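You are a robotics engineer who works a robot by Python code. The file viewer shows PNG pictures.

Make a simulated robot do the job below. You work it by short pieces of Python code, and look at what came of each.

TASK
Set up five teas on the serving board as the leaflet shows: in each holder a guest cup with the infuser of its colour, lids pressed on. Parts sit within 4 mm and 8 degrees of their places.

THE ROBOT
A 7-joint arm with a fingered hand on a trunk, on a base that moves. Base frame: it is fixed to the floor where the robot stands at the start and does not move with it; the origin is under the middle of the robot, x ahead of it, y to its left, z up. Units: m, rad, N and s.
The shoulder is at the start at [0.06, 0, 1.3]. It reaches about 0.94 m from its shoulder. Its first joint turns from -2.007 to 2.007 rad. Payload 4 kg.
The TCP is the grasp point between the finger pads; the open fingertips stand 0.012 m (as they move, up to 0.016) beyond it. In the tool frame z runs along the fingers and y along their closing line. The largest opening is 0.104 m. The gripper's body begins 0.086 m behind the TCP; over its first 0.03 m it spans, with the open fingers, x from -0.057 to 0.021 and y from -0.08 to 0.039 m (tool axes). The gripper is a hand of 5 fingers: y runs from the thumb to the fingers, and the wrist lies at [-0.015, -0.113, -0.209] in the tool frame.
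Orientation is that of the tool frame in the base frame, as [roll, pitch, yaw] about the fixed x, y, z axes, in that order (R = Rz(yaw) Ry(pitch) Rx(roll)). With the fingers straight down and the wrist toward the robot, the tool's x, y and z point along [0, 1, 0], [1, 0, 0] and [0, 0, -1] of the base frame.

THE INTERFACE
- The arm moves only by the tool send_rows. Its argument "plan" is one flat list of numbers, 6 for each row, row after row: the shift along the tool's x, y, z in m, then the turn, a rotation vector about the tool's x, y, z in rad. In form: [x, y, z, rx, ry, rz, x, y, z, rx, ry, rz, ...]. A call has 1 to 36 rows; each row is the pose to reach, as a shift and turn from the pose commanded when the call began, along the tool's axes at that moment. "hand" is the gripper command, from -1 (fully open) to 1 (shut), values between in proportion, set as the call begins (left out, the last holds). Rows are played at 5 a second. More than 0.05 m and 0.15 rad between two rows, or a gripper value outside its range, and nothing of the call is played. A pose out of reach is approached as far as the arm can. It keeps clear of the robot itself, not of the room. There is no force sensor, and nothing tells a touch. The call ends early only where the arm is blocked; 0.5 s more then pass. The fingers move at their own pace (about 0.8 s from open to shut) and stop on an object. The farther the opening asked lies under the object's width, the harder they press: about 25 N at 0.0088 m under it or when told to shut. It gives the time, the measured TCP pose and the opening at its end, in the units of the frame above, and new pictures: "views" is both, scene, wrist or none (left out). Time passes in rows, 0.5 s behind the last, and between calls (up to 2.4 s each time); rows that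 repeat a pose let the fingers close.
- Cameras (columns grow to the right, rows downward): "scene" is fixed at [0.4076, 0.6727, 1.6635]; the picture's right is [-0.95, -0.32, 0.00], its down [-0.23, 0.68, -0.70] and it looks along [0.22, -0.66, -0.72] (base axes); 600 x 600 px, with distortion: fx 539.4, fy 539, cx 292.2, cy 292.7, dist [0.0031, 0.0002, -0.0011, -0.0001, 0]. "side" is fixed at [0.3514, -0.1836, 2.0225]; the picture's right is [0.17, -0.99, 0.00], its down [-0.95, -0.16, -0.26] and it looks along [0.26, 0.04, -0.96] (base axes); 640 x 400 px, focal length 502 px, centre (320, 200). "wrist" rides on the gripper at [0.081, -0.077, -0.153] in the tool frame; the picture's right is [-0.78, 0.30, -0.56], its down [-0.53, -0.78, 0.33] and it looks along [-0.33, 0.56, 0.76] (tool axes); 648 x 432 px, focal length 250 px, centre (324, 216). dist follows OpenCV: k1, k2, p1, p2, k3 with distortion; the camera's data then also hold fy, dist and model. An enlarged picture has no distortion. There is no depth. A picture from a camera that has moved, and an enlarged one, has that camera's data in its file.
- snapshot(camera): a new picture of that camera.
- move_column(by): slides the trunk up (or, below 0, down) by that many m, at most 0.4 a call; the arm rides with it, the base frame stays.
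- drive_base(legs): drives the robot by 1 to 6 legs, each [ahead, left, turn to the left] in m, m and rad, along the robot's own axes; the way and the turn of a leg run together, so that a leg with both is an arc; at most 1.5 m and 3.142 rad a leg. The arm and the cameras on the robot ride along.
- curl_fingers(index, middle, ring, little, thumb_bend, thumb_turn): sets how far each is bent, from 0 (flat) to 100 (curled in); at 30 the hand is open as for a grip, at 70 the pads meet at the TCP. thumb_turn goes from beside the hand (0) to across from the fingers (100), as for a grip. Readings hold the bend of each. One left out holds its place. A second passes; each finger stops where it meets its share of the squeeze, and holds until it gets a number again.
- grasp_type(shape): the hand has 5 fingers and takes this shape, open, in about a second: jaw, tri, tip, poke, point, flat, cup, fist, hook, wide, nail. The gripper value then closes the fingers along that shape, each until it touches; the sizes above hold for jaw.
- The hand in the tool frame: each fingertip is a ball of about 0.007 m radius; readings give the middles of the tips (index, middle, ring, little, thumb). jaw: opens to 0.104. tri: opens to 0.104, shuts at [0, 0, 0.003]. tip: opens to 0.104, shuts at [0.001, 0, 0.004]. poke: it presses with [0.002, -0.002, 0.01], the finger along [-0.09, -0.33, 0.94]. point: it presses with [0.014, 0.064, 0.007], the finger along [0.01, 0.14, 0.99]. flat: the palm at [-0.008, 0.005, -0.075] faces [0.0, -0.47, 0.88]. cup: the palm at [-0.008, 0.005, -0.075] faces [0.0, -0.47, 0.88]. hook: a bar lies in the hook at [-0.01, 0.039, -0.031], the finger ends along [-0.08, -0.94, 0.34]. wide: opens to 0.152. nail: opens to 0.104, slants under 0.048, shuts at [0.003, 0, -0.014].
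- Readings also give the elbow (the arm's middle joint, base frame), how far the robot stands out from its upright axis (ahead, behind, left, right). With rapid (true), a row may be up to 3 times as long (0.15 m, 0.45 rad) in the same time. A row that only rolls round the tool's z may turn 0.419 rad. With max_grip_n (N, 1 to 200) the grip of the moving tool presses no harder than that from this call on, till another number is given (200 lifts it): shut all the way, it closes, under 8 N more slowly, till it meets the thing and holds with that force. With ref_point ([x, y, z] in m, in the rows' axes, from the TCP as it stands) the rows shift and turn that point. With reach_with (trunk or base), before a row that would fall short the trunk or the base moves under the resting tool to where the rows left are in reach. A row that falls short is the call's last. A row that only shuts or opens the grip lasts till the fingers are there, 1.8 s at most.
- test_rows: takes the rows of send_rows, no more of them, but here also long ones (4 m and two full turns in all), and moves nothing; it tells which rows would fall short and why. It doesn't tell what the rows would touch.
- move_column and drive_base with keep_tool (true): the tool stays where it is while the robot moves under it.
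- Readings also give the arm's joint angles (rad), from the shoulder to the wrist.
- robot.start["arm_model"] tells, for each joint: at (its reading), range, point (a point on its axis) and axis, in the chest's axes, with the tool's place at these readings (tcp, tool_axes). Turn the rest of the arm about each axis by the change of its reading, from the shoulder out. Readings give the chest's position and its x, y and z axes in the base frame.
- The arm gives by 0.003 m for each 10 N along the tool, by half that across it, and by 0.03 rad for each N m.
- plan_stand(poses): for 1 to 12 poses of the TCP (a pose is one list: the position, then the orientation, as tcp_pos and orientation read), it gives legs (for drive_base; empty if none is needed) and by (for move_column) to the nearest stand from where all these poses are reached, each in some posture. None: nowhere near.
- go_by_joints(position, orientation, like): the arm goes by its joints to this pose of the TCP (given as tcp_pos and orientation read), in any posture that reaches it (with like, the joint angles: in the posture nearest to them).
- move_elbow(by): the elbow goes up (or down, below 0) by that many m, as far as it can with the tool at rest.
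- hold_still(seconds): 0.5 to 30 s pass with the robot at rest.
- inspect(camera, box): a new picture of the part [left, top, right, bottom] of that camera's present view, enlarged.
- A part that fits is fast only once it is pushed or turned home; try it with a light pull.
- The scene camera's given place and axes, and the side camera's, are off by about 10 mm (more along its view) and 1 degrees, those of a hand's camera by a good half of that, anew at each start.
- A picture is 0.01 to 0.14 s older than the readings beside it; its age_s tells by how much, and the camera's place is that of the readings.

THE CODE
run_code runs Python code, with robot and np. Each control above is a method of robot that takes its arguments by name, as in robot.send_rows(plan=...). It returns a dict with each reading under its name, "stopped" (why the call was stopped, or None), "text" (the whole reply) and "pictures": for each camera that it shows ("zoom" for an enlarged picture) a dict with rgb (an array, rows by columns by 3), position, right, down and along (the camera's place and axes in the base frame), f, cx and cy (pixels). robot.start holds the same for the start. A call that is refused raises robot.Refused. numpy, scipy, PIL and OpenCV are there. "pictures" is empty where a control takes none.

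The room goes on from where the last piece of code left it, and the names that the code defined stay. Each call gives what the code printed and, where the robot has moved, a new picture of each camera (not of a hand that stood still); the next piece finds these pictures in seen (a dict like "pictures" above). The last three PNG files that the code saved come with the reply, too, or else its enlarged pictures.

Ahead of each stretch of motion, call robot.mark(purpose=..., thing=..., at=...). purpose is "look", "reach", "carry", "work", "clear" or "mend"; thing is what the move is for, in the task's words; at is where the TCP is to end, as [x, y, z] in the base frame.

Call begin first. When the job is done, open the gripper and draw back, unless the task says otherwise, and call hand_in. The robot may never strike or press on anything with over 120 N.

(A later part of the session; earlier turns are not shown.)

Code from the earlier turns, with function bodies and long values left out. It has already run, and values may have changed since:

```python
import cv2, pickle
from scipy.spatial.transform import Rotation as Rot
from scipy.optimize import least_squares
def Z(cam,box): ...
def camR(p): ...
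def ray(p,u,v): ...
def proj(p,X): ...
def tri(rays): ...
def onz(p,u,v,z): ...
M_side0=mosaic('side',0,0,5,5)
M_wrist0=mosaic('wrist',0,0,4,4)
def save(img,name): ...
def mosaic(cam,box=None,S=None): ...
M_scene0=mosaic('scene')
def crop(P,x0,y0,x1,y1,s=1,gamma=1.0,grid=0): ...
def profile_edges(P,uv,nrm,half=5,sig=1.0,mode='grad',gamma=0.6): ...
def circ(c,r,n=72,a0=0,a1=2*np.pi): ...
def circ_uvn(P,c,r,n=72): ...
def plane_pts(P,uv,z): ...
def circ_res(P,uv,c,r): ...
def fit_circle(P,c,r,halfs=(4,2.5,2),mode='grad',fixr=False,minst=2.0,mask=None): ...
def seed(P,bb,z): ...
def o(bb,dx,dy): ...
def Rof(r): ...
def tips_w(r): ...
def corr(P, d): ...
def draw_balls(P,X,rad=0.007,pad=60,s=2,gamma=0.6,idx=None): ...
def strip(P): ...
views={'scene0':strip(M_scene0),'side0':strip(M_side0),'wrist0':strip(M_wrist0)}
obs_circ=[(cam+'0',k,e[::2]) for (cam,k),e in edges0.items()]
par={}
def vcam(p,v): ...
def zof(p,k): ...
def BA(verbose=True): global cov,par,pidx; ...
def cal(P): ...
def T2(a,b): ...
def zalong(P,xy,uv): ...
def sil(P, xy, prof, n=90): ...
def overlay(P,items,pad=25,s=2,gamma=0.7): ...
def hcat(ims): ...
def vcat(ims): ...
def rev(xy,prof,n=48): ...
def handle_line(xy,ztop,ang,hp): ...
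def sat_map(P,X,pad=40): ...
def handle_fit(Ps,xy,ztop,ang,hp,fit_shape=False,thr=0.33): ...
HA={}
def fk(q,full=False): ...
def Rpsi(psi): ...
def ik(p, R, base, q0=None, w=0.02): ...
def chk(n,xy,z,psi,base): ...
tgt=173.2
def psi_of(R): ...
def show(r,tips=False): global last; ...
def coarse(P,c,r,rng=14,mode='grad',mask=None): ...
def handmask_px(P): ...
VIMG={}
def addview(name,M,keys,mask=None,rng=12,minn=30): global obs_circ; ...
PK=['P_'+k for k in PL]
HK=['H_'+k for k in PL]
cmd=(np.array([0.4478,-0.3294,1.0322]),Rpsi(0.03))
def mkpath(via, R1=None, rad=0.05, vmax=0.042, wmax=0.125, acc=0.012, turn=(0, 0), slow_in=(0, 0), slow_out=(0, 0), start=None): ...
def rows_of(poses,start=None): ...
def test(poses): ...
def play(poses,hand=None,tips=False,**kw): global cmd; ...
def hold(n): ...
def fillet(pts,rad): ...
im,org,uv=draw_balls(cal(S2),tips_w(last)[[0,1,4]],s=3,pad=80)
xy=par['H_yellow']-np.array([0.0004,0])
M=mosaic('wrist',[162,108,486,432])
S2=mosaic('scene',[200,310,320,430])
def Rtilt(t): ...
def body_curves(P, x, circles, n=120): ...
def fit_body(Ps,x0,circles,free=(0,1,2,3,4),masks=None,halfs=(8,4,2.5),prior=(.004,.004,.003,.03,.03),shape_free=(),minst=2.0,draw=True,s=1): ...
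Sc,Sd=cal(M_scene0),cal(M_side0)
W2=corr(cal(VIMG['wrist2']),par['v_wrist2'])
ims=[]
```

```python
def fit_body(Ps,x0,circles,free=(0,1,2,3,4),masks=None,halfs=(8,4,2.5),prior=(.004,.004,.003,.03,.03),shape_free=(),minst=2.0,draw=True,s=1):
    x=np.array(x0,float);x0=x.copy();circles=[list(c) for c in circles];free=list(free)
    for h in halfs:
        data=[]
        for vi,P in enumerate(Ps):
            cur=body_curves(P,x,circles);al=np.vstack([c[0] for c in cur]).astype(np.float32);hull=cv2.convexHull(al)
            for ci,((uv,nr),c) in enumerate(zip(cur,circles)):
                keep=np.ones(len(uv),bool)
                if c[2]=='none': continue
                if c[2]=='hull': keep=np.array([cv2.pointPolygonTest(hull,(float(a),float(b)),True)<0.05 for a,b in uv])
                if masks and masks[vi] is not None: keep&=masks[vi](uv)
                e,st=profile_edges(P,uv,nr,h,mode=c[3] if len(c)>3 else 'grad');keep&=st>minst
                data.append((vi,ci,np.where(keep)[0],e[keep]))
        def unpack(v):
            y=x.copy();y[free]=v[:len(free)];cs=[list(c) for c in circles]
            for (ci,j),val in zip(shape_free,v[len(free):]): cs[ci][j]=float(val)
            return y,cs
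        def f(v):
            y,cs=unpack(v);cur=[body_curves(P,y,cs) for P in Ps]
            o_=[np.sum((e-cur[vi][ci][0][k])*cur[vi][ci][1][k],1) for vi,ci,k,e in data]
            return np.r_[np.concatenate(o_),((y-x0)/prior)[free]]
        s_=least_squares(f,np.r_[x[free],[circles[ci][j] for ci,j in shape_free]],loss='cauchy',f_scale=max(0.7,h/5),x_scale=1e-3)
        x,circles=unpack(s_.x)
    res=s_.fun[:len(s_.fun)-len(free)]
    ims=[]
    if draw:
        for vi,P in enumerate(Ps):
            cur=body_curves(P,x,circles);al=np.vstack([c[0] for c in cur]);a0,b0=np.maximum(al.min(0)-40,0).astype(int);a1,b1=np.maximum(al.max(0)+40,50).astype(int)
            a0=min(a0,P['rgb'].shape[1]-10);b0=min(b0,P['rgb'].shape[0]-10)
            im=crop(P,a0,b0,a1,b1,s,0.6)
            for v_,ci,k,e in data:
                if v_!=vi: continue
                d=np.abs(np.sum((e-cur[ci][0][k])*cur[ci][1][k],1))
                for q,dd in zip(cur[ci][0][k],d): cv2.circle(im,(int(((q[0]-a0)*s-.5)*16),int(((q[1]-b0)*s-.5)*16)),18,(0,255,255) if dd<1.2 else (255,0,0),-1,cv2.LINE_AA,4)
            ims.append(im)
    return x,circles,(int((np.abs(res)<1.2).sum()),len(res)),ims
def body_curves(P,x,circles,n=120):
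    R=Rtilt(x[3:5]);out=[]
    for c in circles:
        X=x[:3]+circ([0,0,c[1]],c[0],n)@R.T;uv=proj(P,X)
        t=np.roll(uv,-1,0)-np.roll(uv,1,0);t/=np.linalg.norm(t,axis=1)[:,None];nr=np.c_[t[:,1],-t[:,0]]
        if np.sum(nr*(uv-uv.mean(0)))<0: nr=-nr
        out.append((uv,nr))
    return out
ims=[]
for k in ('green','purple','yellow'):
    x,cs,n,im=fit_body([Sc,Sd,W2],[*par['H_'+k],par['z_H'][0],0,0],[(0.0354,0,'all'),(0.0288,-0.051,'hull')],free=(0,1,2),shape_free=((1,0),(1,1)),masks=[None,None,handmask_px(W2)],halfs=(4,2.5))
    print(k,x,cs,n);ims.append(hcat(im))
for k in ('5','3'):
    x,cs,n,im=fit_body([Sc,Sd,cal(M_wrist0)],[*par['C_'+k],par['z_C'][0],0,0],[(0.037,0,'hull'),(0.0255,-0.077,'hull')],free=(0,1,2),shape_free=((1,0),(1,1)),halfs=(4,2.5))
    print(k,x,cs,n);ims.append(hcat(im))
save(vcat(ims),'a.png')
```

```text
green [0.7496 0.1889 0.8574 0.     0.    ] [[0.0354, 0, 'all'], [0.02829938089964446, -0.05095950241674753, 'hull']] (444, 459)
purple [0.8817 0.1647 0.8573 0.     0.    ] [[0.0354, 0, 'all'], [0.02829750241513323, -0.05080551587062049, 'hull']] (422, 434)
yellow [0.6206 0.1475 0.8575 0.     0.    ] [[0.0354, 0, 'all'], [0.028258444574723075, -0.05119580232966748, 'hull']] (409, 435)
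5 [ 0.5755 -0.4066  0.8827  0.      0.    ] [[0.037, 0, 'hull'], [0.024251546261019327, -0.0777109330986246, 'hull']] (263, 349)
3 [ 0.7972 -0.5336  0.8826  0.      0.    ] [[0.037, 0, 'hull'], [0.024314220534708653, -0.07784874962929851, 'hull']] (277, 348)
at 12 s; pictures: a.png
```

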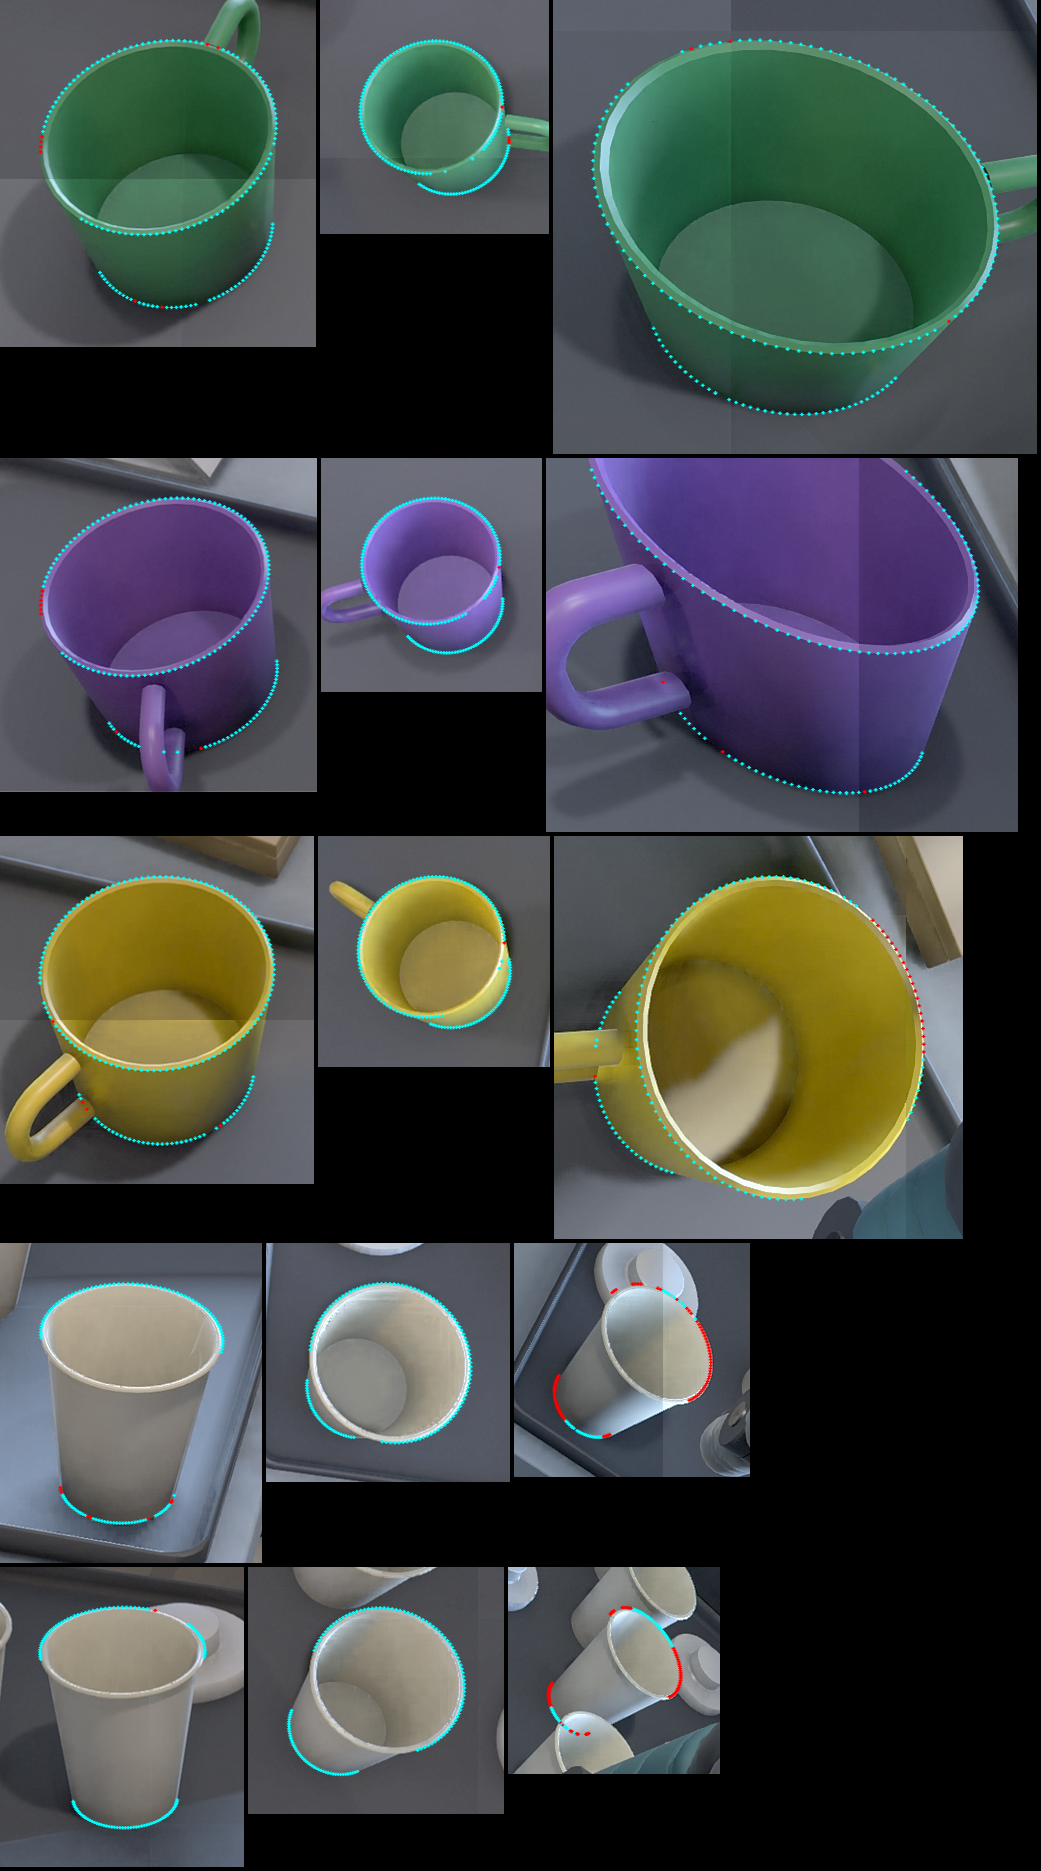

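```python
HC=[(0.0354,0,'all'),(0.0283,-0.051,'hull')]
def gripmask(P):
    S=P['f']/249.83
    poly=np.array([[395,158],[420,158],[520,222],[590,268],[648,255],[648,432],[520,432],[470,355],[430,305],[375,338],[325,336],[293,322],[297,298],[340,290],[350,265],[368,246],[368,225],[350,207],[322,206],[340,178]],np.float32)
    def m(uv):
        q=(uv-[P['cx'],P['cy']])/S+[324,216]
        return np.array([cv2.pointPolygonTest(poly,(float(a),float(b)),False)<0 for a,b in q])
    return m
def tcp_of(P):
    # tool pose that goes with a wrist picture (from the reading)
    return np.array(last['tcp_pos']),Rof(last)
Wm=cal(M)
x,cs,n,im=fit_body([Wm],[*par['H_yellow'],0.8575,0,0],HC,masks=[gripmask(Wm)])
print(x,n,'in tool',Rof(last).T@(x[:3]-last['tcp_pos']))
hx,c=handle_fit([Wm,cal(S2)],x[:2],x[2],HA['yellow'],[0.0066,0.0365,0.0612]);print(np.degrees(hx),c)
robot.mark(purpose='carry',thing='yellow holder',at=[*par['P_yellow'],0.858])
p=cmd[0];q=par['P_yellow']
pp=mkpath([[p[0],p[1],0.905],[*q,0.905],[*q,0.876]],-55+(tgt-np.degrees(HA['yellow'])),rad=[(0.04,0.06),(0.06,0.025)],turn=(0.02,0.012),vmax=0.035)
t=robot.test_rows(plan=rows_of(pp));print(len(pp),t['text'])
if 'every row is in reach' in t['text']:
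    r=play(pp,tips=True)
    M=mosaic('wrist');vis=addview('wrist3',M,[k for k in PK if k!='P_yellow']+[k for k in HK if k!='H_yellow'],rng=12)
    Wm=cal(M);x0=np.r_[np.array(last['tcp_pos'])+[0,0,0.0085],0,0]
    x,cs,n,im=fit_body([Wm],x0,HC,masks=[gripmask(Wm)]);print(x,n,'in tool',Rof(last).T@(x[:3]-last['tcp_pos']))
    save(im[0],'a.png')
```

```text
[0.6214 0.1464 0.8574 0.0122 0.0046] (95, 103) in tool [-0.0001  0.0015 -0.0082]
[67.2256] 225.47128263182682
20 every row is in reach
fingertips at the last pose, as now bent (base frame): [[0.687, -0.022, 0.872], [0.701, -0.033, 0.872], [0.686, -0.08, 0.933], [0.694, -0.087, 0.939], [0.646, -0.09, 0.873]]
t 17.7 tcp [ 0.6725 -0.0581  0.876 ] psi 52.21 tilt [-0.09 -0.12] open 0.0597 stopped None err_mm [2.1 0.7 0. ]
   q [0.991, 1.093, 0.67, 1.808, 0.176, 0.339, -1.723] base [0.1769, 0.0286, -0.001] chest [0.1803, 0.0295, 1.1998]
   bend [46.0, 47.0, 100.0, 100.0, 47.0, 100.0] tips [[0.0098, 0.0387, 0.0042], [-0.008, 0.0379, 0.0044], [-0.0249, -0.004, -0.0654], [-0.0374, -0.0055, -0.0711], [-0.0012, -0.0381, 0.0033]]
wrist3 P_purple d_mm [2.5 0.1] r 0.0316 39 0.4 
wrist3 P_green d_mm [2.8 0.1] r 0.0317 23 0.36 REJ
wrist3 P_red d_mm [2.6 0.6] r 0.0318 32 0.33 
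wrist3 P_blue d_mm [1.8 2. ] r 0.0329 17 0.22 REJ
wrist3 H_purple d_mm [2.3 1.1] r 0.0357 64 0.51 
wrist3 H_green d_mm [1.9 0.8] r 0.0356 70 0.47 
[ 0.6722 -0.0582  0.8844  0.0058  0.0062] (101, 107) in tool [ 0.0002 -0.0003 -0.0084]
at 18 s; pictures: scene, wrist, side, a.png
```

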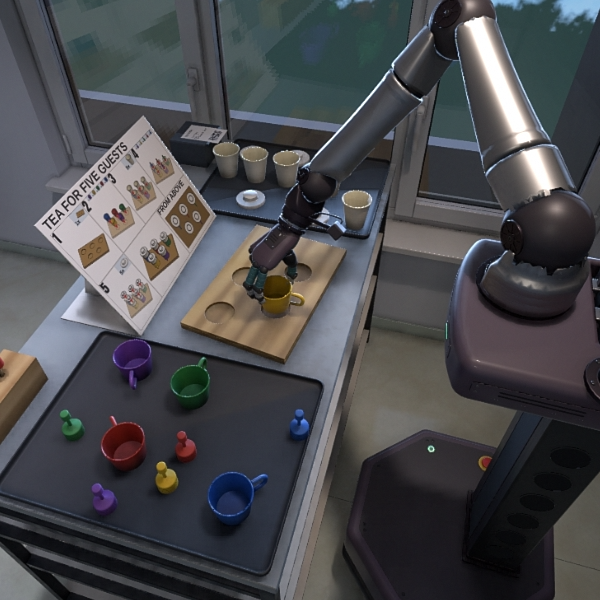

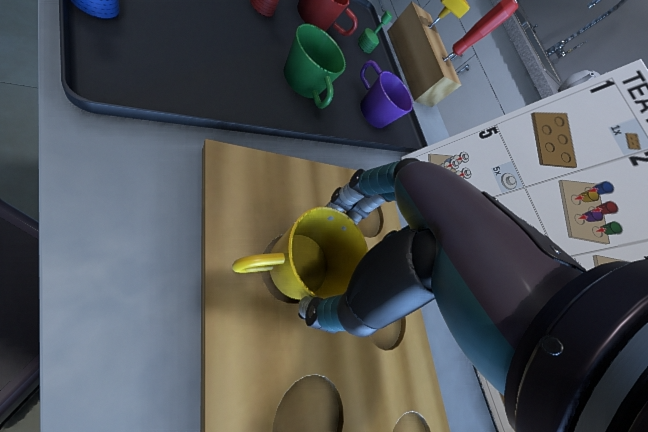

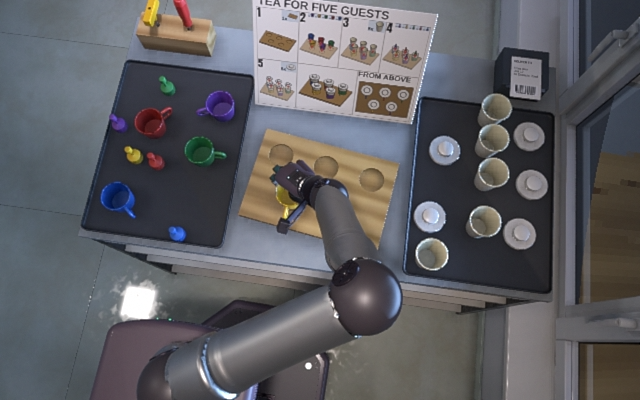

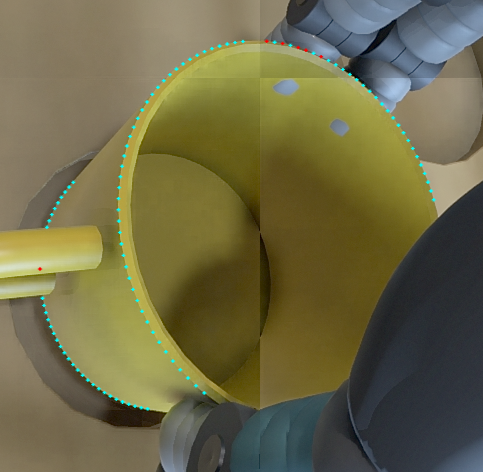

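```python
def around(cam,X,rad=0.075):
    P0=cal({'scene':M_scene0,'side':M_side0}[cam]);S={'scene':6,'side':5}[cam]
    pts=np.array(X)+rad*np.array([[i,j,k] for i in(-1,1) for j in(-1,1) for k in(-1,.4)])
    uv=proj(P0,pts)/S;W,H={'scene':(600,600),'side':(640,400)}[cam]
    c=(uv.min(0)+uv.max(0))/2;h={'scene':(48,48),'side':(64,40)}[cam]
    l=int(np.clip(c[0]-h[0],0,W-2*h[0]-4));t=int(np.clip(c[1]-h[1],0,H-2*h[1]-4))
    return cal(mosaic(cam,[l,t,l+2*h[0],t+2*h[1]]))
def localize(name,verbose=True):
    V=cal(views[name]);ob=[(k,e) for v,k,e in obs_circ if v==name]
    def f(d):
        C=corr(V,d)
        return np.concatenate([circ_res(C,e,[*par[k],zof(par,k)],par['r_'+k.split('_')[0]][0])/(0.6*np.sqrt(max(len(e),8)/8)) for k,e in ob]+[d/np.array([.001]*3+[.0015]*3)])
    s=least_squares(f,np.zeros(6),x_scale=1e-3,loss='soft_l1',f_scale=2)
    Q=corr(cal(VIMG[name]),s.x)
    if verbose: print('localize',name,'shift_mm',np.round((Q['position']-V['position'])*1000,1),'turn',s.x[3:],'n',len(ob))
    return Q
BA(False)
for k in PK: print(k,par[k])
print(par['cam_wrist'],par['z_P'],par['v_wrist3'])
W3=localize('wrist3')
S3=around('scene',[*par['P_yellow'],0.87])
x1,cs,n,im=fit_body([W3],x,HC,masks=[gripmask(W3)]);print('wrist',x1,n)
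x2,cs,n,im2=fit_body([S3],x1,HC,free=(0,1));print('scene',x2,n)
x3,cs,n,im2=fit_body([W3,S3],x1,HC,masks=[gripmask(W3),None]);print('both',x3,n)
HP=[0.0066,0.0355,0.0612]
hx,c=handle_fit([W3,S3],x3[:2],x3[2],np.radians(tgt),HP,thr=0.6);print(np.degrees(hx),c)
save(hcat(im2+[overlay(P,[handle_line(x3[:2],x3[2],hx[0],HP)]) for P in (W3,S3)]),'a.png')
```

```text
P_yellow [ 0.6711 -0.0585]
P_purple [ 0.6572 -0.1775]
P_green [ 0.7523 -0.249 ]
P_red [ 0.7662 -0.13  ]
P_blue [ 0.7802 -0.011 ]
[ 0.0009  0.0023 -0.0006 -0.0085 -0.0137 -0.0027] [0.8221] [-0.0005  0.     -0.0002 -0.0015 -0.0004  0.0013]
localize wrist3 shift_mm [-0.6 -0.  -0.2] turn [-0.0013 -0.0002  0.0012] n 4
wrist [ 0.6724 -0.0585  0.8841  0.0454 -0.0016] (88, 103)
scene [ 0.6724 -0.0587  0.8841  0.0454 -0.0016] (120, 138)
both [ 0.6723 -0.0586  0.8842  0.0446 -0.0054] (212, 241)
[173.1731] 2858.2022141215048
at 18 s; pictures: a.png
```

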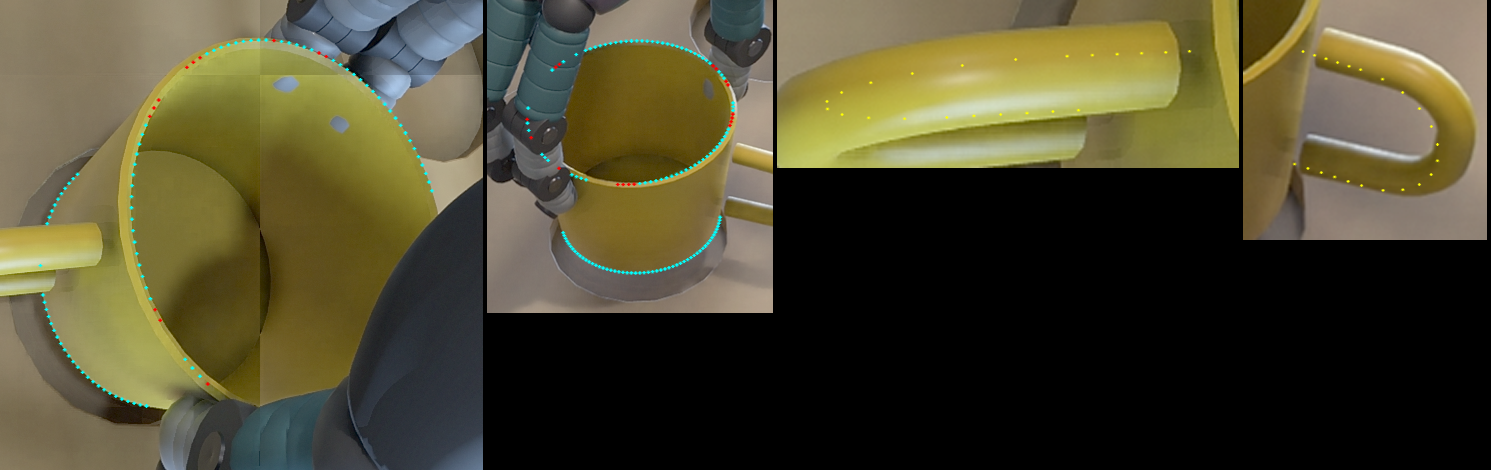

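```python
x,cs,n,im=fit_body([W2,Sc,Sd],[*par['H_green'],0.8574,0,0],[(0.0354,0,'all'),(0.0333,0,'all'),(0.0283,-0.051,'hull')],free=(0,1,2),shape_free=((0,0),(1,0)),halfs=(2.5,2))
print(x,cs,n)
HC=[(cs[0][0],0,'all'),(cs[1][0],0,'all'),(0.0283,-0.051,'hull')]
def fit_multi(Ps,x0,circles,masks=None,step=0.0015,free=(0,1,2,3,4),prior=(.004,.004,.003,.02,.02),halfs=(4,2.5,2),**kw):
    best=None
    for d in [(0,0),(1,0),(-1,0),(0,1),(0,-1),(1,1),(1,-1),(-1,1),(-1,-1)]:
        y=np.array(x0,float);y[:2]+=np.array(d)*step
        y,_,_,_=fit_body(Ps,y,circles,free=(0,1),masks=masks,halfs=(4,),prior=prior,draw=False,**kw)
        o_=fit_body(Ps,y,circles,free=free,masks=masks,halfs=halfs,prior=prior,**kw)
        if best is None or o_[2][0]>best[2][0]: best=o_
    return best
def handle_fit2(Ps,xy,ztop,ang,hp,fit_shape=False,halfs=(8,4,2.5)):
    v=np.array([ang,*hp]) if fit_shape else np.array([ang])
    def model(P,v):
        h=v[1:] if fit_shape else hp
        L=handle_line(xy,ztop,v[0],h);L=np.vstack([L[i]+(L[i+1]-L[i])*t for i in range(1,len(L)-2) for t in(0,.33,.66)])
        uv=proj(P,L);t=np.gradient(uv,axis=0);t/=np.linalg.norm(t,axis=1)[:,None];nr=np.c_[t[:,1],-t[:,0]]
        # edge of a tube: offset in space across the ray and the tube
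        d=L-P['position'];T=np.gradient(L,axis=0);N=np.cross(d,T);N/=np.linalg.norm(N,axis=1)[:,None]
        return np.vstack([proj(P,L+h[3]*N),proj(P,L-h[3]*N)]),np.vstack([nr,nr])
    for hh in halfs:
        D=[]
        for P in Ps:
            uv,nr=model(P,v);e,st=profile_edges(P,uv,nr,hh);D.append((P,st>2.5,e))
        def f(v):
            o_=[]
            for P,k,e in D:
                uv,nr=model(P,v);o_.append(np.sum((e-uv)*nr,1)[k])
            return np.concatenate(o_)
        s=least_squares(f,v,loss='cauchy',f_scale=1.0,x_scale=[.02]+[1e-3]*4 if fit_shape else .02);v=s.x
    return v,(int((np.abs(s.fun)<1.5).sum()),len(s.fun))
for k in ('purple','yellow','green'):
    v,n=handle_fit2([W2,Sc,Sd],par['H_'+k],0.8574,HA[k],[0.0066,0.0345,0.0612,0.004],True);print(k,np.degrees(v[0]),v[1:],n)
x3,cs,n,im2=fit_multi([W3,S3],[0.672,-0.0585,0.8843,0,0],HC,masks=[gripmask(W3),None]);print('both',x3,n)
save(hcat(im2),'a.png')
```

```text
[0.7497 0.1889 0.8572 0.     0.    ] [[0.035414259675956676, 0, 'all'], [0.03314807047408549, 0, 'all'], [0.0283, -0.051, 'hull']] (828, 833)
purple 117.5045778071256 [0.0062 0.0331 0.0623 0.0034] (236, 287)
yellow 67.09718578738695 [0.0061 0.0333 0.0612 0.0036] (262, 294)
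green -90.19923081887774 [0.0067 0.0334 0.0635 0.0035] (235, 258)
both [ 0.6706 -0.0581  0.8845  0.0067  0.0062] (372, 395)
at 18 s; pictures: a.png
```

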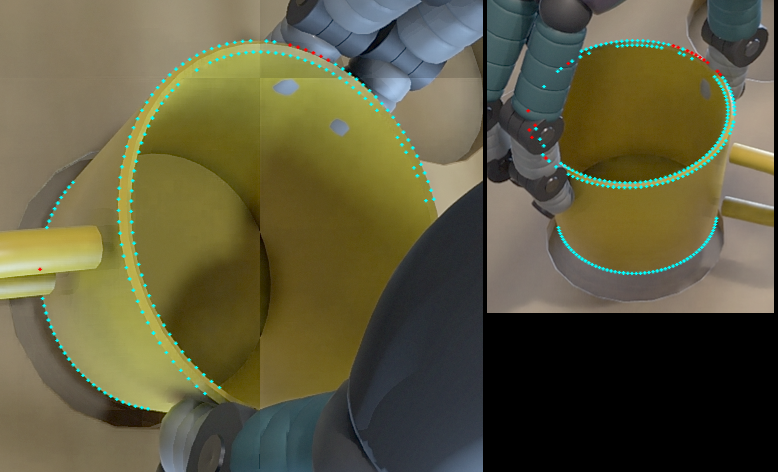

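```python
HP=[0.0063,0.0333,0.0623,0.0035]
for k in ('purple','green'): HA[k]=handle_fit2([W2,Sc,Sd],par['H_'+k],0.8574,HA[k],HP)[0][0]
for k in ('red','blue'): HA[k]=handle_fit2([Sc,Sd],par['H_'+k],0.8574,HA[k],HP)[0][0]
print({k:round(np.degrees(v),1) for k,v in HA.items()})
bd=par['P_blue']-par['P_green'];tgt=np.degrees(np.arctan2(bd[1],bd[0]))+90
v,n=handle_fit2([W3,S3],x3[:2],x3[2],np.radians(174),HP);print(np.degrees(v),n,tgt)
ZF=par['z_P'][0]-0.006
def place_delta(x,target,H,zfloor):
    bot=x[:3]+Rtilt(x[3:5])@np.array([0,0,-H])
    mid=0.75*bot+0.25*x[:3]
    return np.r_[np.array(target)-mid[:2],zfloor-bot[2]]
d=place_delta(x3,par['P_yellow'],0.051,ZF);print(d)
dpsi=tgt-np.degrees(v[0]);p=cmd[0]
pp=mkpath([p+[d[0],d[1],-0.007],p+d-[0,0,0.0004]],psi_of(cmd[1])+dpsi,rad=0.003,vmax=0.007,acc=0.005,turn=(0,0.008))
r=play(pp,tips=True)
S4=around('scene',[*par['P_yellow'],0.87])
x4,cs,n,im=fit_multi([S4],[*par['P_yellow'],ZF+0.051,0,0],HC[:2],free=(0,1,2));print(x4,n,ZF+0.051)
save(crop(S4,0,0,576,576,s=1.5,gamma=.7),'a.png')
```

```text
{'yellow': np.float64(65.7), 'red': np.float64(-40.4), 'purple': np.float64(117.5), 'green': np.float64(-90.5), 'blue': np.float64(-130.2)}
[175.3554] (128, 200) 173.3064780708927
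[ 0.0008 -0.0002 -0.0174]
t 18.9 tcp [ 0.6709 -0.0591  0.859 ] psi 50.43 tilt [-0.26 -0.13] open 0.0602 stopped None err_mm [-0.3 -0.1  0.8]
   q [0.991, 1.138, 0.663, 1.801, 0.175, 0.297, -1.726] base [0.1769, 0.0286, -0.001] chest [0.1803, 0.0294, 1.1998]
   bend [46.0, 47.0, 100.0, 100.0, 47.0, 100.0] tips [[0.0091, 0.0381, 0.0035], [-0.0087, 0.0367, 0.0042], [-0.0249, -0.004, -0.0654], [-0.0374, -0.0055, -0.0711], [-0.0005, -0.0397, 0.0031]]
[ 0.6709 -0.0618  0.8644  0.      0.    ] (174, 182) 0.8670657977687408
at 19 s; pictures: scene, wrist, side, a.png
```

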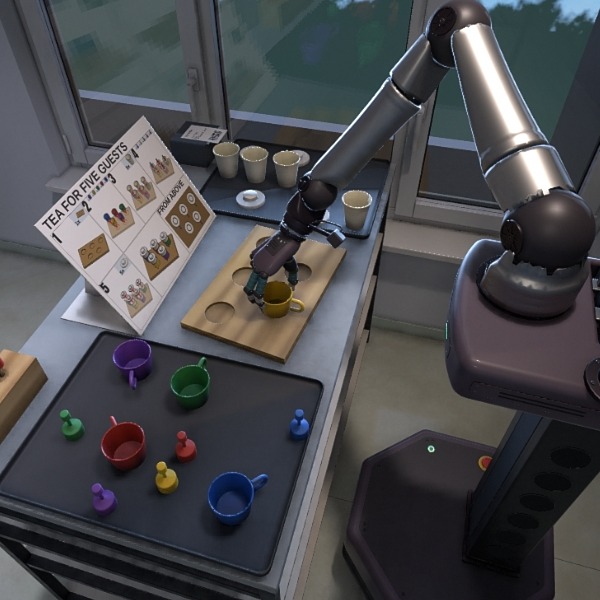

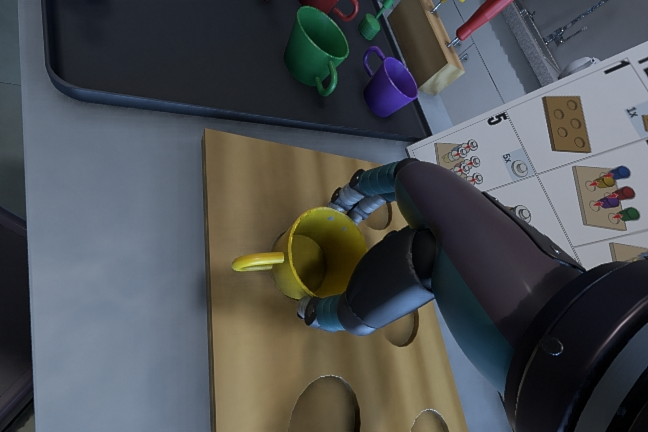

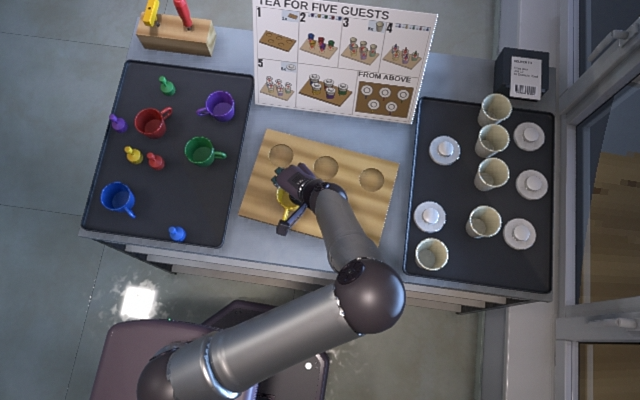

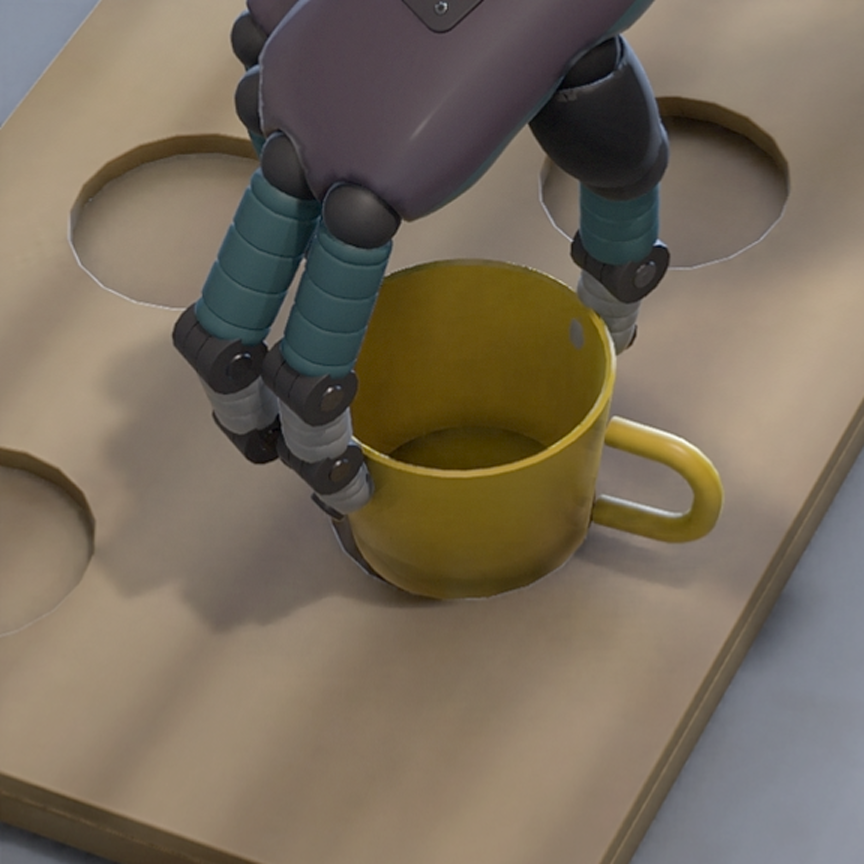

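```python
def go(poses,**kw):
    t=robot.test_rows(plan=rows_of(poses))
    if 'every row is in reach' not in t['text']:
        print(t['text']);raise RuntimeError('not in reach')
    return play(poses,**kw)
def hv(op): return 1-op/0.051
def release(thing,op,zup=None):
    robot.mark(purpose='clear',thing=thing,at=[float(v) for v in cmd[0]])
    return play(hold(1),hand=hv(op))
def rot_needed(k): return (tgt-np.degrees(HA[k])+180)%360-180
def pick_holder(k,psi,zc=0.915):
    xy=par['H_'+k];p=cmd[0]
    robot.mark(purpose='reach',thing=k+' holder',at=[*map(float,xy),0.8485])
    pp=mkpath([[p[0],p[1],zc],[*xy,zc],[*xy,0.8485]],psi,rad=[(0.03,0.05),(0.05,0.035)],turn=(0.03,0.035),slow_out=(0.025,0.014))
    go(pp);return play(hold(1),hand=1,max_grip_n=8,tips=True)
release('yellow holder',0.094)
pick_holder('purple',45-rot_needed('purple'))
M=mosaic('wrist',[162,108,486,432]);Wm=cal(M)
x,cs,n,im=fit_multi([Wm],[*par['H_purple'],0.8574,0,0],HC,masks=[gripmask(Wm)]);print(x,n,'in tool',Rof(last).T@(x[:3]-last['tcp_pos']))
S4=around('scene',[*par['P_yellow'],0.87]);D4=around('side',[*par['P_yellow'],0.87])
x4,cs,n,im2=fit_multi([S4,D4],[*par['P_yellow'],ZF+0.051,0,0],HC[:2],free=(0,1,2));print('yellow placed',x4,n,(x4[:2]-par['P_yellow'])*1000,np.degrees(handle_fit2([S4,D4],x4[:2],x4[2],np.radians(tgt),HP)[0]))
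save(hcat(im+im2),'a.png')
```

```text
t 20.5 tcp [ 0.6707 -0.0591  0.859 ] psi 50.43 tilt [-0.26 -0.13] open 0.095 stopped None err_mm [-0.5 -0.1  0.8]
   q [0.991, 1.138, 0.663, 1.801, 0.175, 0.297, -1.726] base [0.1769, 0.0286, -0.001] chest [0.1802, 0.0295, 1.1998]
t 25.0 tcp [0.8828 0.1643 0.8484] psi -10.70 tilt [-0.11 -0.1 ] open 0.0951 stopped None err_mm [ 0.1 -0.7 -0.1]
   q [-0.67, 1.337, -0.709, 1.269, 1.159, 0.241, -0.255] base [0.1769, 0.0287, -0.001] chest [0.1801, 0.0317, 1.2007]
t 26.8 tcp [0.8828 0.1643 0.8483] psi -10.87 tilt [-0.08 -0.22] open 0.0621 stopped None err_mm [ 0.1 -0.7 -0.2]
   q [-0.67, 1.337, -0.709, 1.269, 1.159, 0.241, -0.255] base [0.1769, 0.0286, -0.001] chest [0.1801, 0.0318, 1.2007]
   bend [44.0, 45.0, 97.0, 98.0, 47.0, 100.0] tips [[0.0086, 0.0406, 0.0037], [-0.0088, 0.0392, 0.0041], [-0.0254, -0.0071, -0.0583], [-0.0365, -0.0083, -0.0642], [0.0003, -0.0361, 0.0034]]
[0.8858 0.1661 0.8572 0.0047 0.0155] (177, 181) in tool [ 0.0023  0.0026 -0.009 ]
yellow placed [ 0.6697 -0.0596  0.8671  0.      0.    ] (323, 339) [-1.4098 -1.0466] [172.5034]
at 27 s; pictures: scene, wrist, side, a.png
```

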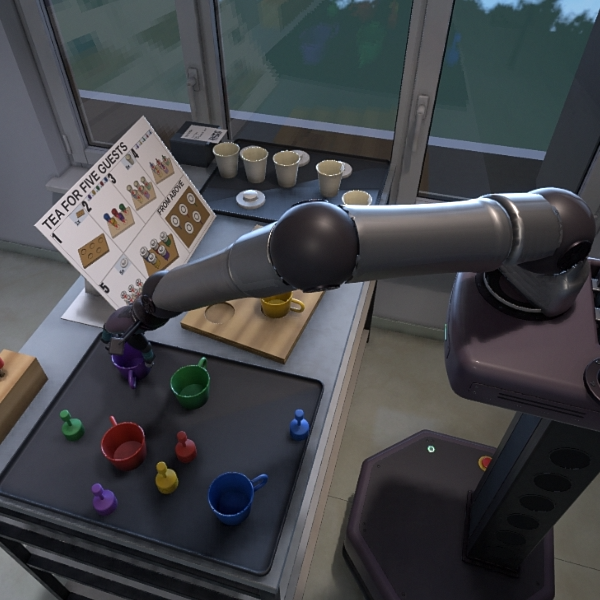

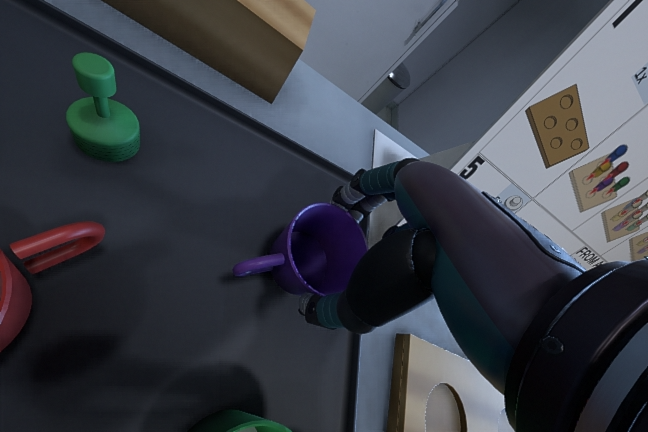

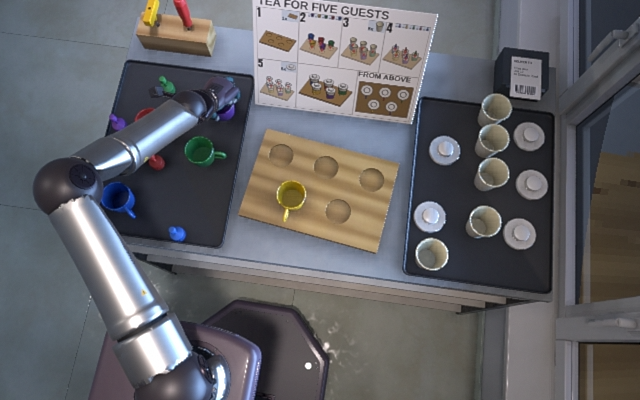

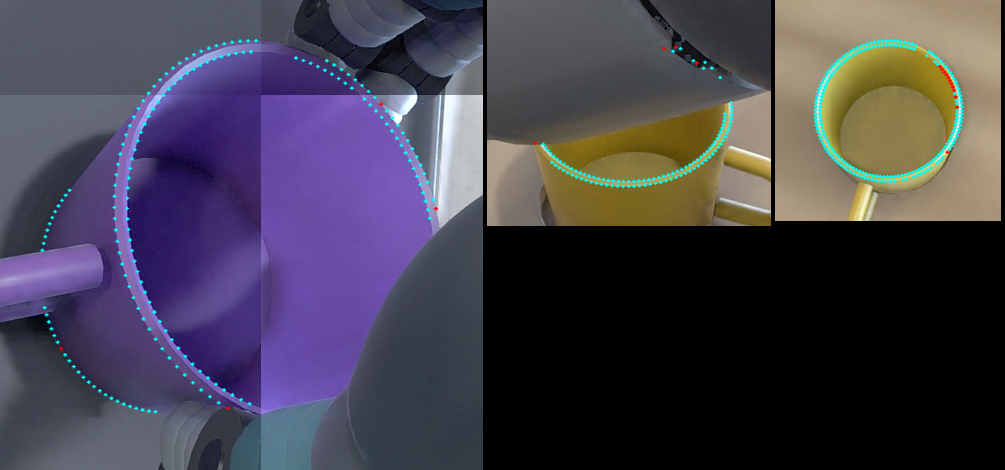

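```python
PLACED={'yellow':x4[:2].copy()}
par['z_Q']=np.array([0.8671]);par['r_Q']=np.array([0.0354])
nv=[4]
def look_wrist(keys,rng=12,quiet=True):
    import io,contextlib
    name='wrist%d'%nv[0];nv[0]+=1
    M=mosaic('wrist')
    buf=io.StringIO()
    with contextlib.redirect_stdout(buf): vis=addview(name,M,keys,rng=rng,mask=gripmask(M))
    if not quiet: print(buf.getvalue())
    return name,localize(name),vis
onTray=['green','red','blue']
def carry_holder(k,psi,off,zc=0.935,via=None):
    q=par['P_'+k]-(Rpsi(psi)@np.r_[off,0])[:2];p=cmd[0]
    robot.mark(purpose='carry',thing=k+' holder',at=[*map(float,q),0.858])
    pp=mkpath([[p[0],p[1],zc]]+(via or [])+[[*q,zc],[*q,0.874]],psi,rad=[(0.04,0.05)]+[0.08]*len(via or [])+[(0.05,0.03)],turn=(0.05,0.035),vmax=0.04)
    go(pp,tips=True)
def measure_holder(k,off,use=('scene',)):
    keys=[p for p in PK if p[2:] not in PLACED and p!='P_'+k]+['H_'+c for c in onTray if c!=k]
    name,W,vis=look_wrist(keys)
    x0=np.r_[np.array(last['tcp_pos'])+Rof(last)@np.r_[off,-0.0087],0,0]
    xw,cs,n,im=fit_multi([W],x0,HC,masks=[gripmask(W)]);print('wrist',xw,n)
    Ps=[W]+[around(c,[*par['P_'+k],0.87]) for c in use]
    x,cs,n,im=fit_multi(Ps,xw,HC,masks=[gripmask(W)]+[None]*len(use),step=0.001);print('all',x,n)
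    v,n=handle_fit2(Ps,x[:2],x[2],np.radians(tgt),HP);print('handle',np.degrees(v),n)
    d=place_delta(x,par['P_'+k],0.051,ZF);print('delta_mm',d*1000)
    save(hcat(im+[overlay(P,[handle_line(x[:2],x[2],v[0],HP)],s=1) for P in Ps]),'a.png')
    return x,d,tgt-np.degrees(v[0])
carry_holder('purple',45,[0.001,0.001])
x,d,dpsi=measure_holder('purple',[0.001,0.001])
```

```text
t 31.7 tcp [ 0.6556 -0.1795  0.875 ] psi 44.76 tilt [ 0.19 -0.14] open 0.0615 stopped None err_mm [-1.6 -0.6  1. ]
   q [1.114, 1.08, 0.541, 1.665, 0.356, 0.518, -1.93] base [0.1769, 0.0286, -0.001] chest [0.1801, 0.0278, 1.1989]
   bend [44.0, 46.0, 100.0, 100.0, 48.0, 100.0] tips [[0.0084, 0.0398, 0.004], [-0.0085, 0.0378, 0.0045], [-0.0251, -0.0039, -0.0669], [-0.0378, -0.006, -0.0702], [-0.0005, -0.0366, 0.0031]]
localize wrist4 shift_mm [-0.1 -0.5 -0.2] turn [-0.0001  0.0002  0.0001] n 1
wrist [ 0.6542 -0.1764  0.8845 -0.0141  0.0205] (175, 179)
all [ 0.6542 -0.1764  0.8844 -0.0141  0.0186] (385, 400)
handle [173.3931] (136, 162)
delta_mm [  2.4163  -0.33   -17.3777]
at 32 s; pictures: scene, wrist, side, a.png
```

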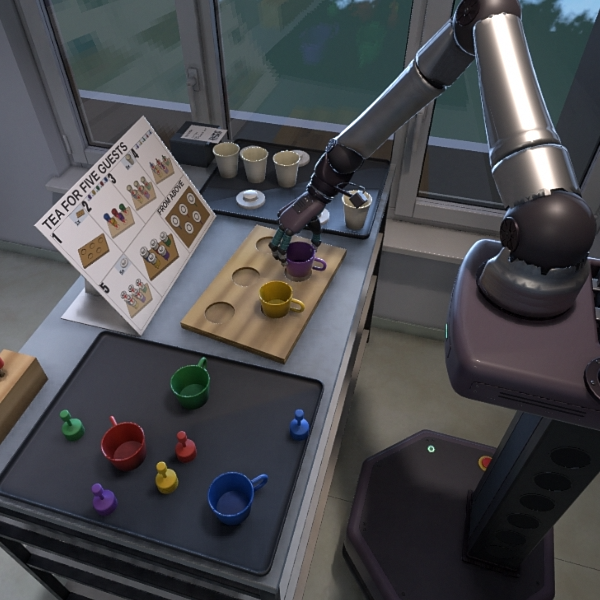

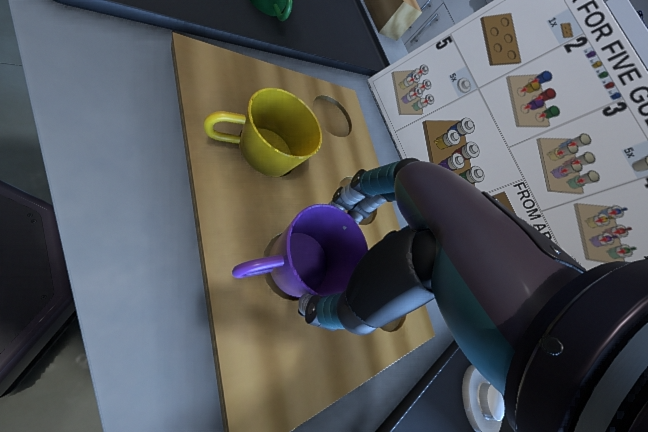

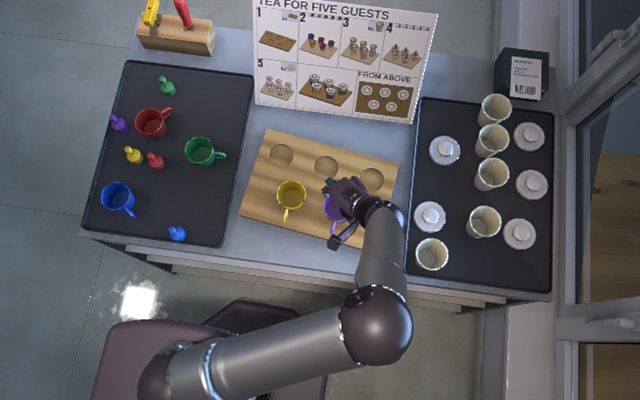

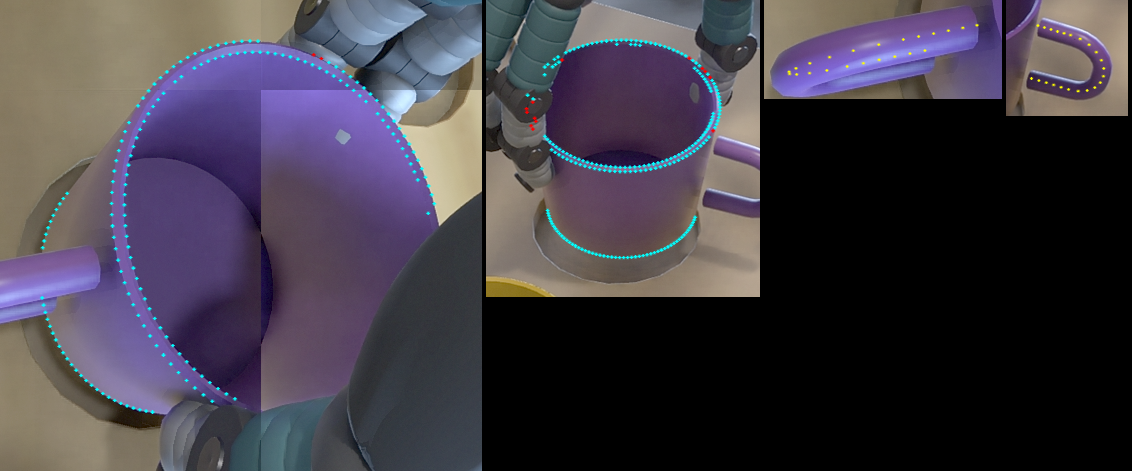

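```python
def lower(d,dpsi=0,extra=0.0004,first=0.007):
    p=cmd[0]
    return play(mkpath([p+[d[0],d[1],-first],p+d-[0,0,extra]],psi_of(cmd[1])+dpsi,rad=0.003,vmax=0.007,acc=0.005,turn=(0,max(-d[2]-first-0.002,0))))
def check_placed(k,use=('scene','side')):
    Ps=[around(c,[*par['P_'+k],0.87]) for c in use]
    x4,cs,n,im2=fit_multi(Ps,[*par['P_'+k],0.8671,0,0],HC[:2],free=(0,1,2) if len(Ps)>1 else (0,1))
    print(k,'placed',x4,n,'off_mm',(x4[:2]-par['P_'+k])*1000,'handle',np.degrees(handle_fit2(Ps,x4[:2],x4[2],np.radians(tgt),HP)[0]))
    PLACED[k]=x4[:2].copy();return hcat(im2)
def inhand(k):
    M=mosaic('wrist',[162,108,486,432]);Wm=cal(M)
    x,cs,n,im=fit_multi([Wm],[*par['H_'+k],0.8574,0,0],HC,masks=[gripmask(Wm)]);o_=Rof(last).T@(x[:3]-last['tcp_pos']);print(x,n,'in tool',o_)
    return o_[:2],im[0]
lower(d,dpsi)
release('purple holder',0.094)
pick_holder('green',-45-rot_needed('green'))
off,im=inhand('green')
save(hcat([im,check_placed('purple')]),'a.png')
```

```text
t 32.8 tcp [ 0.6578 -0.1801  0.8575] psi 44.76 tilt [ 0.27 -0.06] open 0.0605 stopped None err_mm [-1.8 -0.9  1.3]
   q [1.108, 1.129, 0.538, 1.641, 0.347, 0.499, -1.944] base [0.1769, 0.0286, -0.001] chest [0.18, 0.0278, 1.199]
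t 34.4 tcp [ 0.658  -0.1795  0.8561] psi 44.76 tilt [ 0.19 -0.14] open 0.0963 stopped None err_mm [-1.6 -0.3 -0.1]
   q [1.108, 1.131, 0.538, 1.639, 0.347, 0.499, -1.944] base [0.1769, 0.0287, -0.001] chest [0.1801, 0.0278, 1.1989]
t 38.6 tcp [0.7505 0.1913 0.8493] psi 50.83 tilt [ 0.08 -0.18] open 0.0963 stopped None err_mm [-0.1  2.   0.8]
   q [0.293, 1.164, 0.579, 1.649, 0.485, 0.03, -1.511] base [0.1769, 0.0286, -0.001] chest [0.1796, 0.0305, 1.1992]
t 40.8 tcp [0.7508 0.1891 0.8483] psi 50.83 tilt [ 0.08 -0.18] open 0.062 stopped None err_mm [ 0.2 -0.2 -0.2]
   q [0.295, 1.162, 0.579, 1.648, 0.485, 0.031, -1.513] base [0.1769, 0.0286, -0.001] chest [0.1796, 0.0305, 1.1992]
   bend [45.0, 45.0, 99.0, 100.0, 47.0, 100.0] tips [[0.0077, 0.0398, 0.0034], [-0.0088, 0.0385, 0.0033], [-0.0254, -0.0073, -0.0614], [-0.0356, -0.0073, -0.0657], [-0.0004, -0.0381, 0.0033]]
[ 0.7511  0.1921  0.8575 -0.0005  0.0018] (178, 182) in tool [ 0.0017  0.0025 -0.0092]
purple placed [ 0.657  -0.1773  0.8668  0.      0.    ] (416, 438) off_mm [-0.2034  0.1924] handle [173.7402]
at 41 s; pictures: scene, wrist, side, a.png
```

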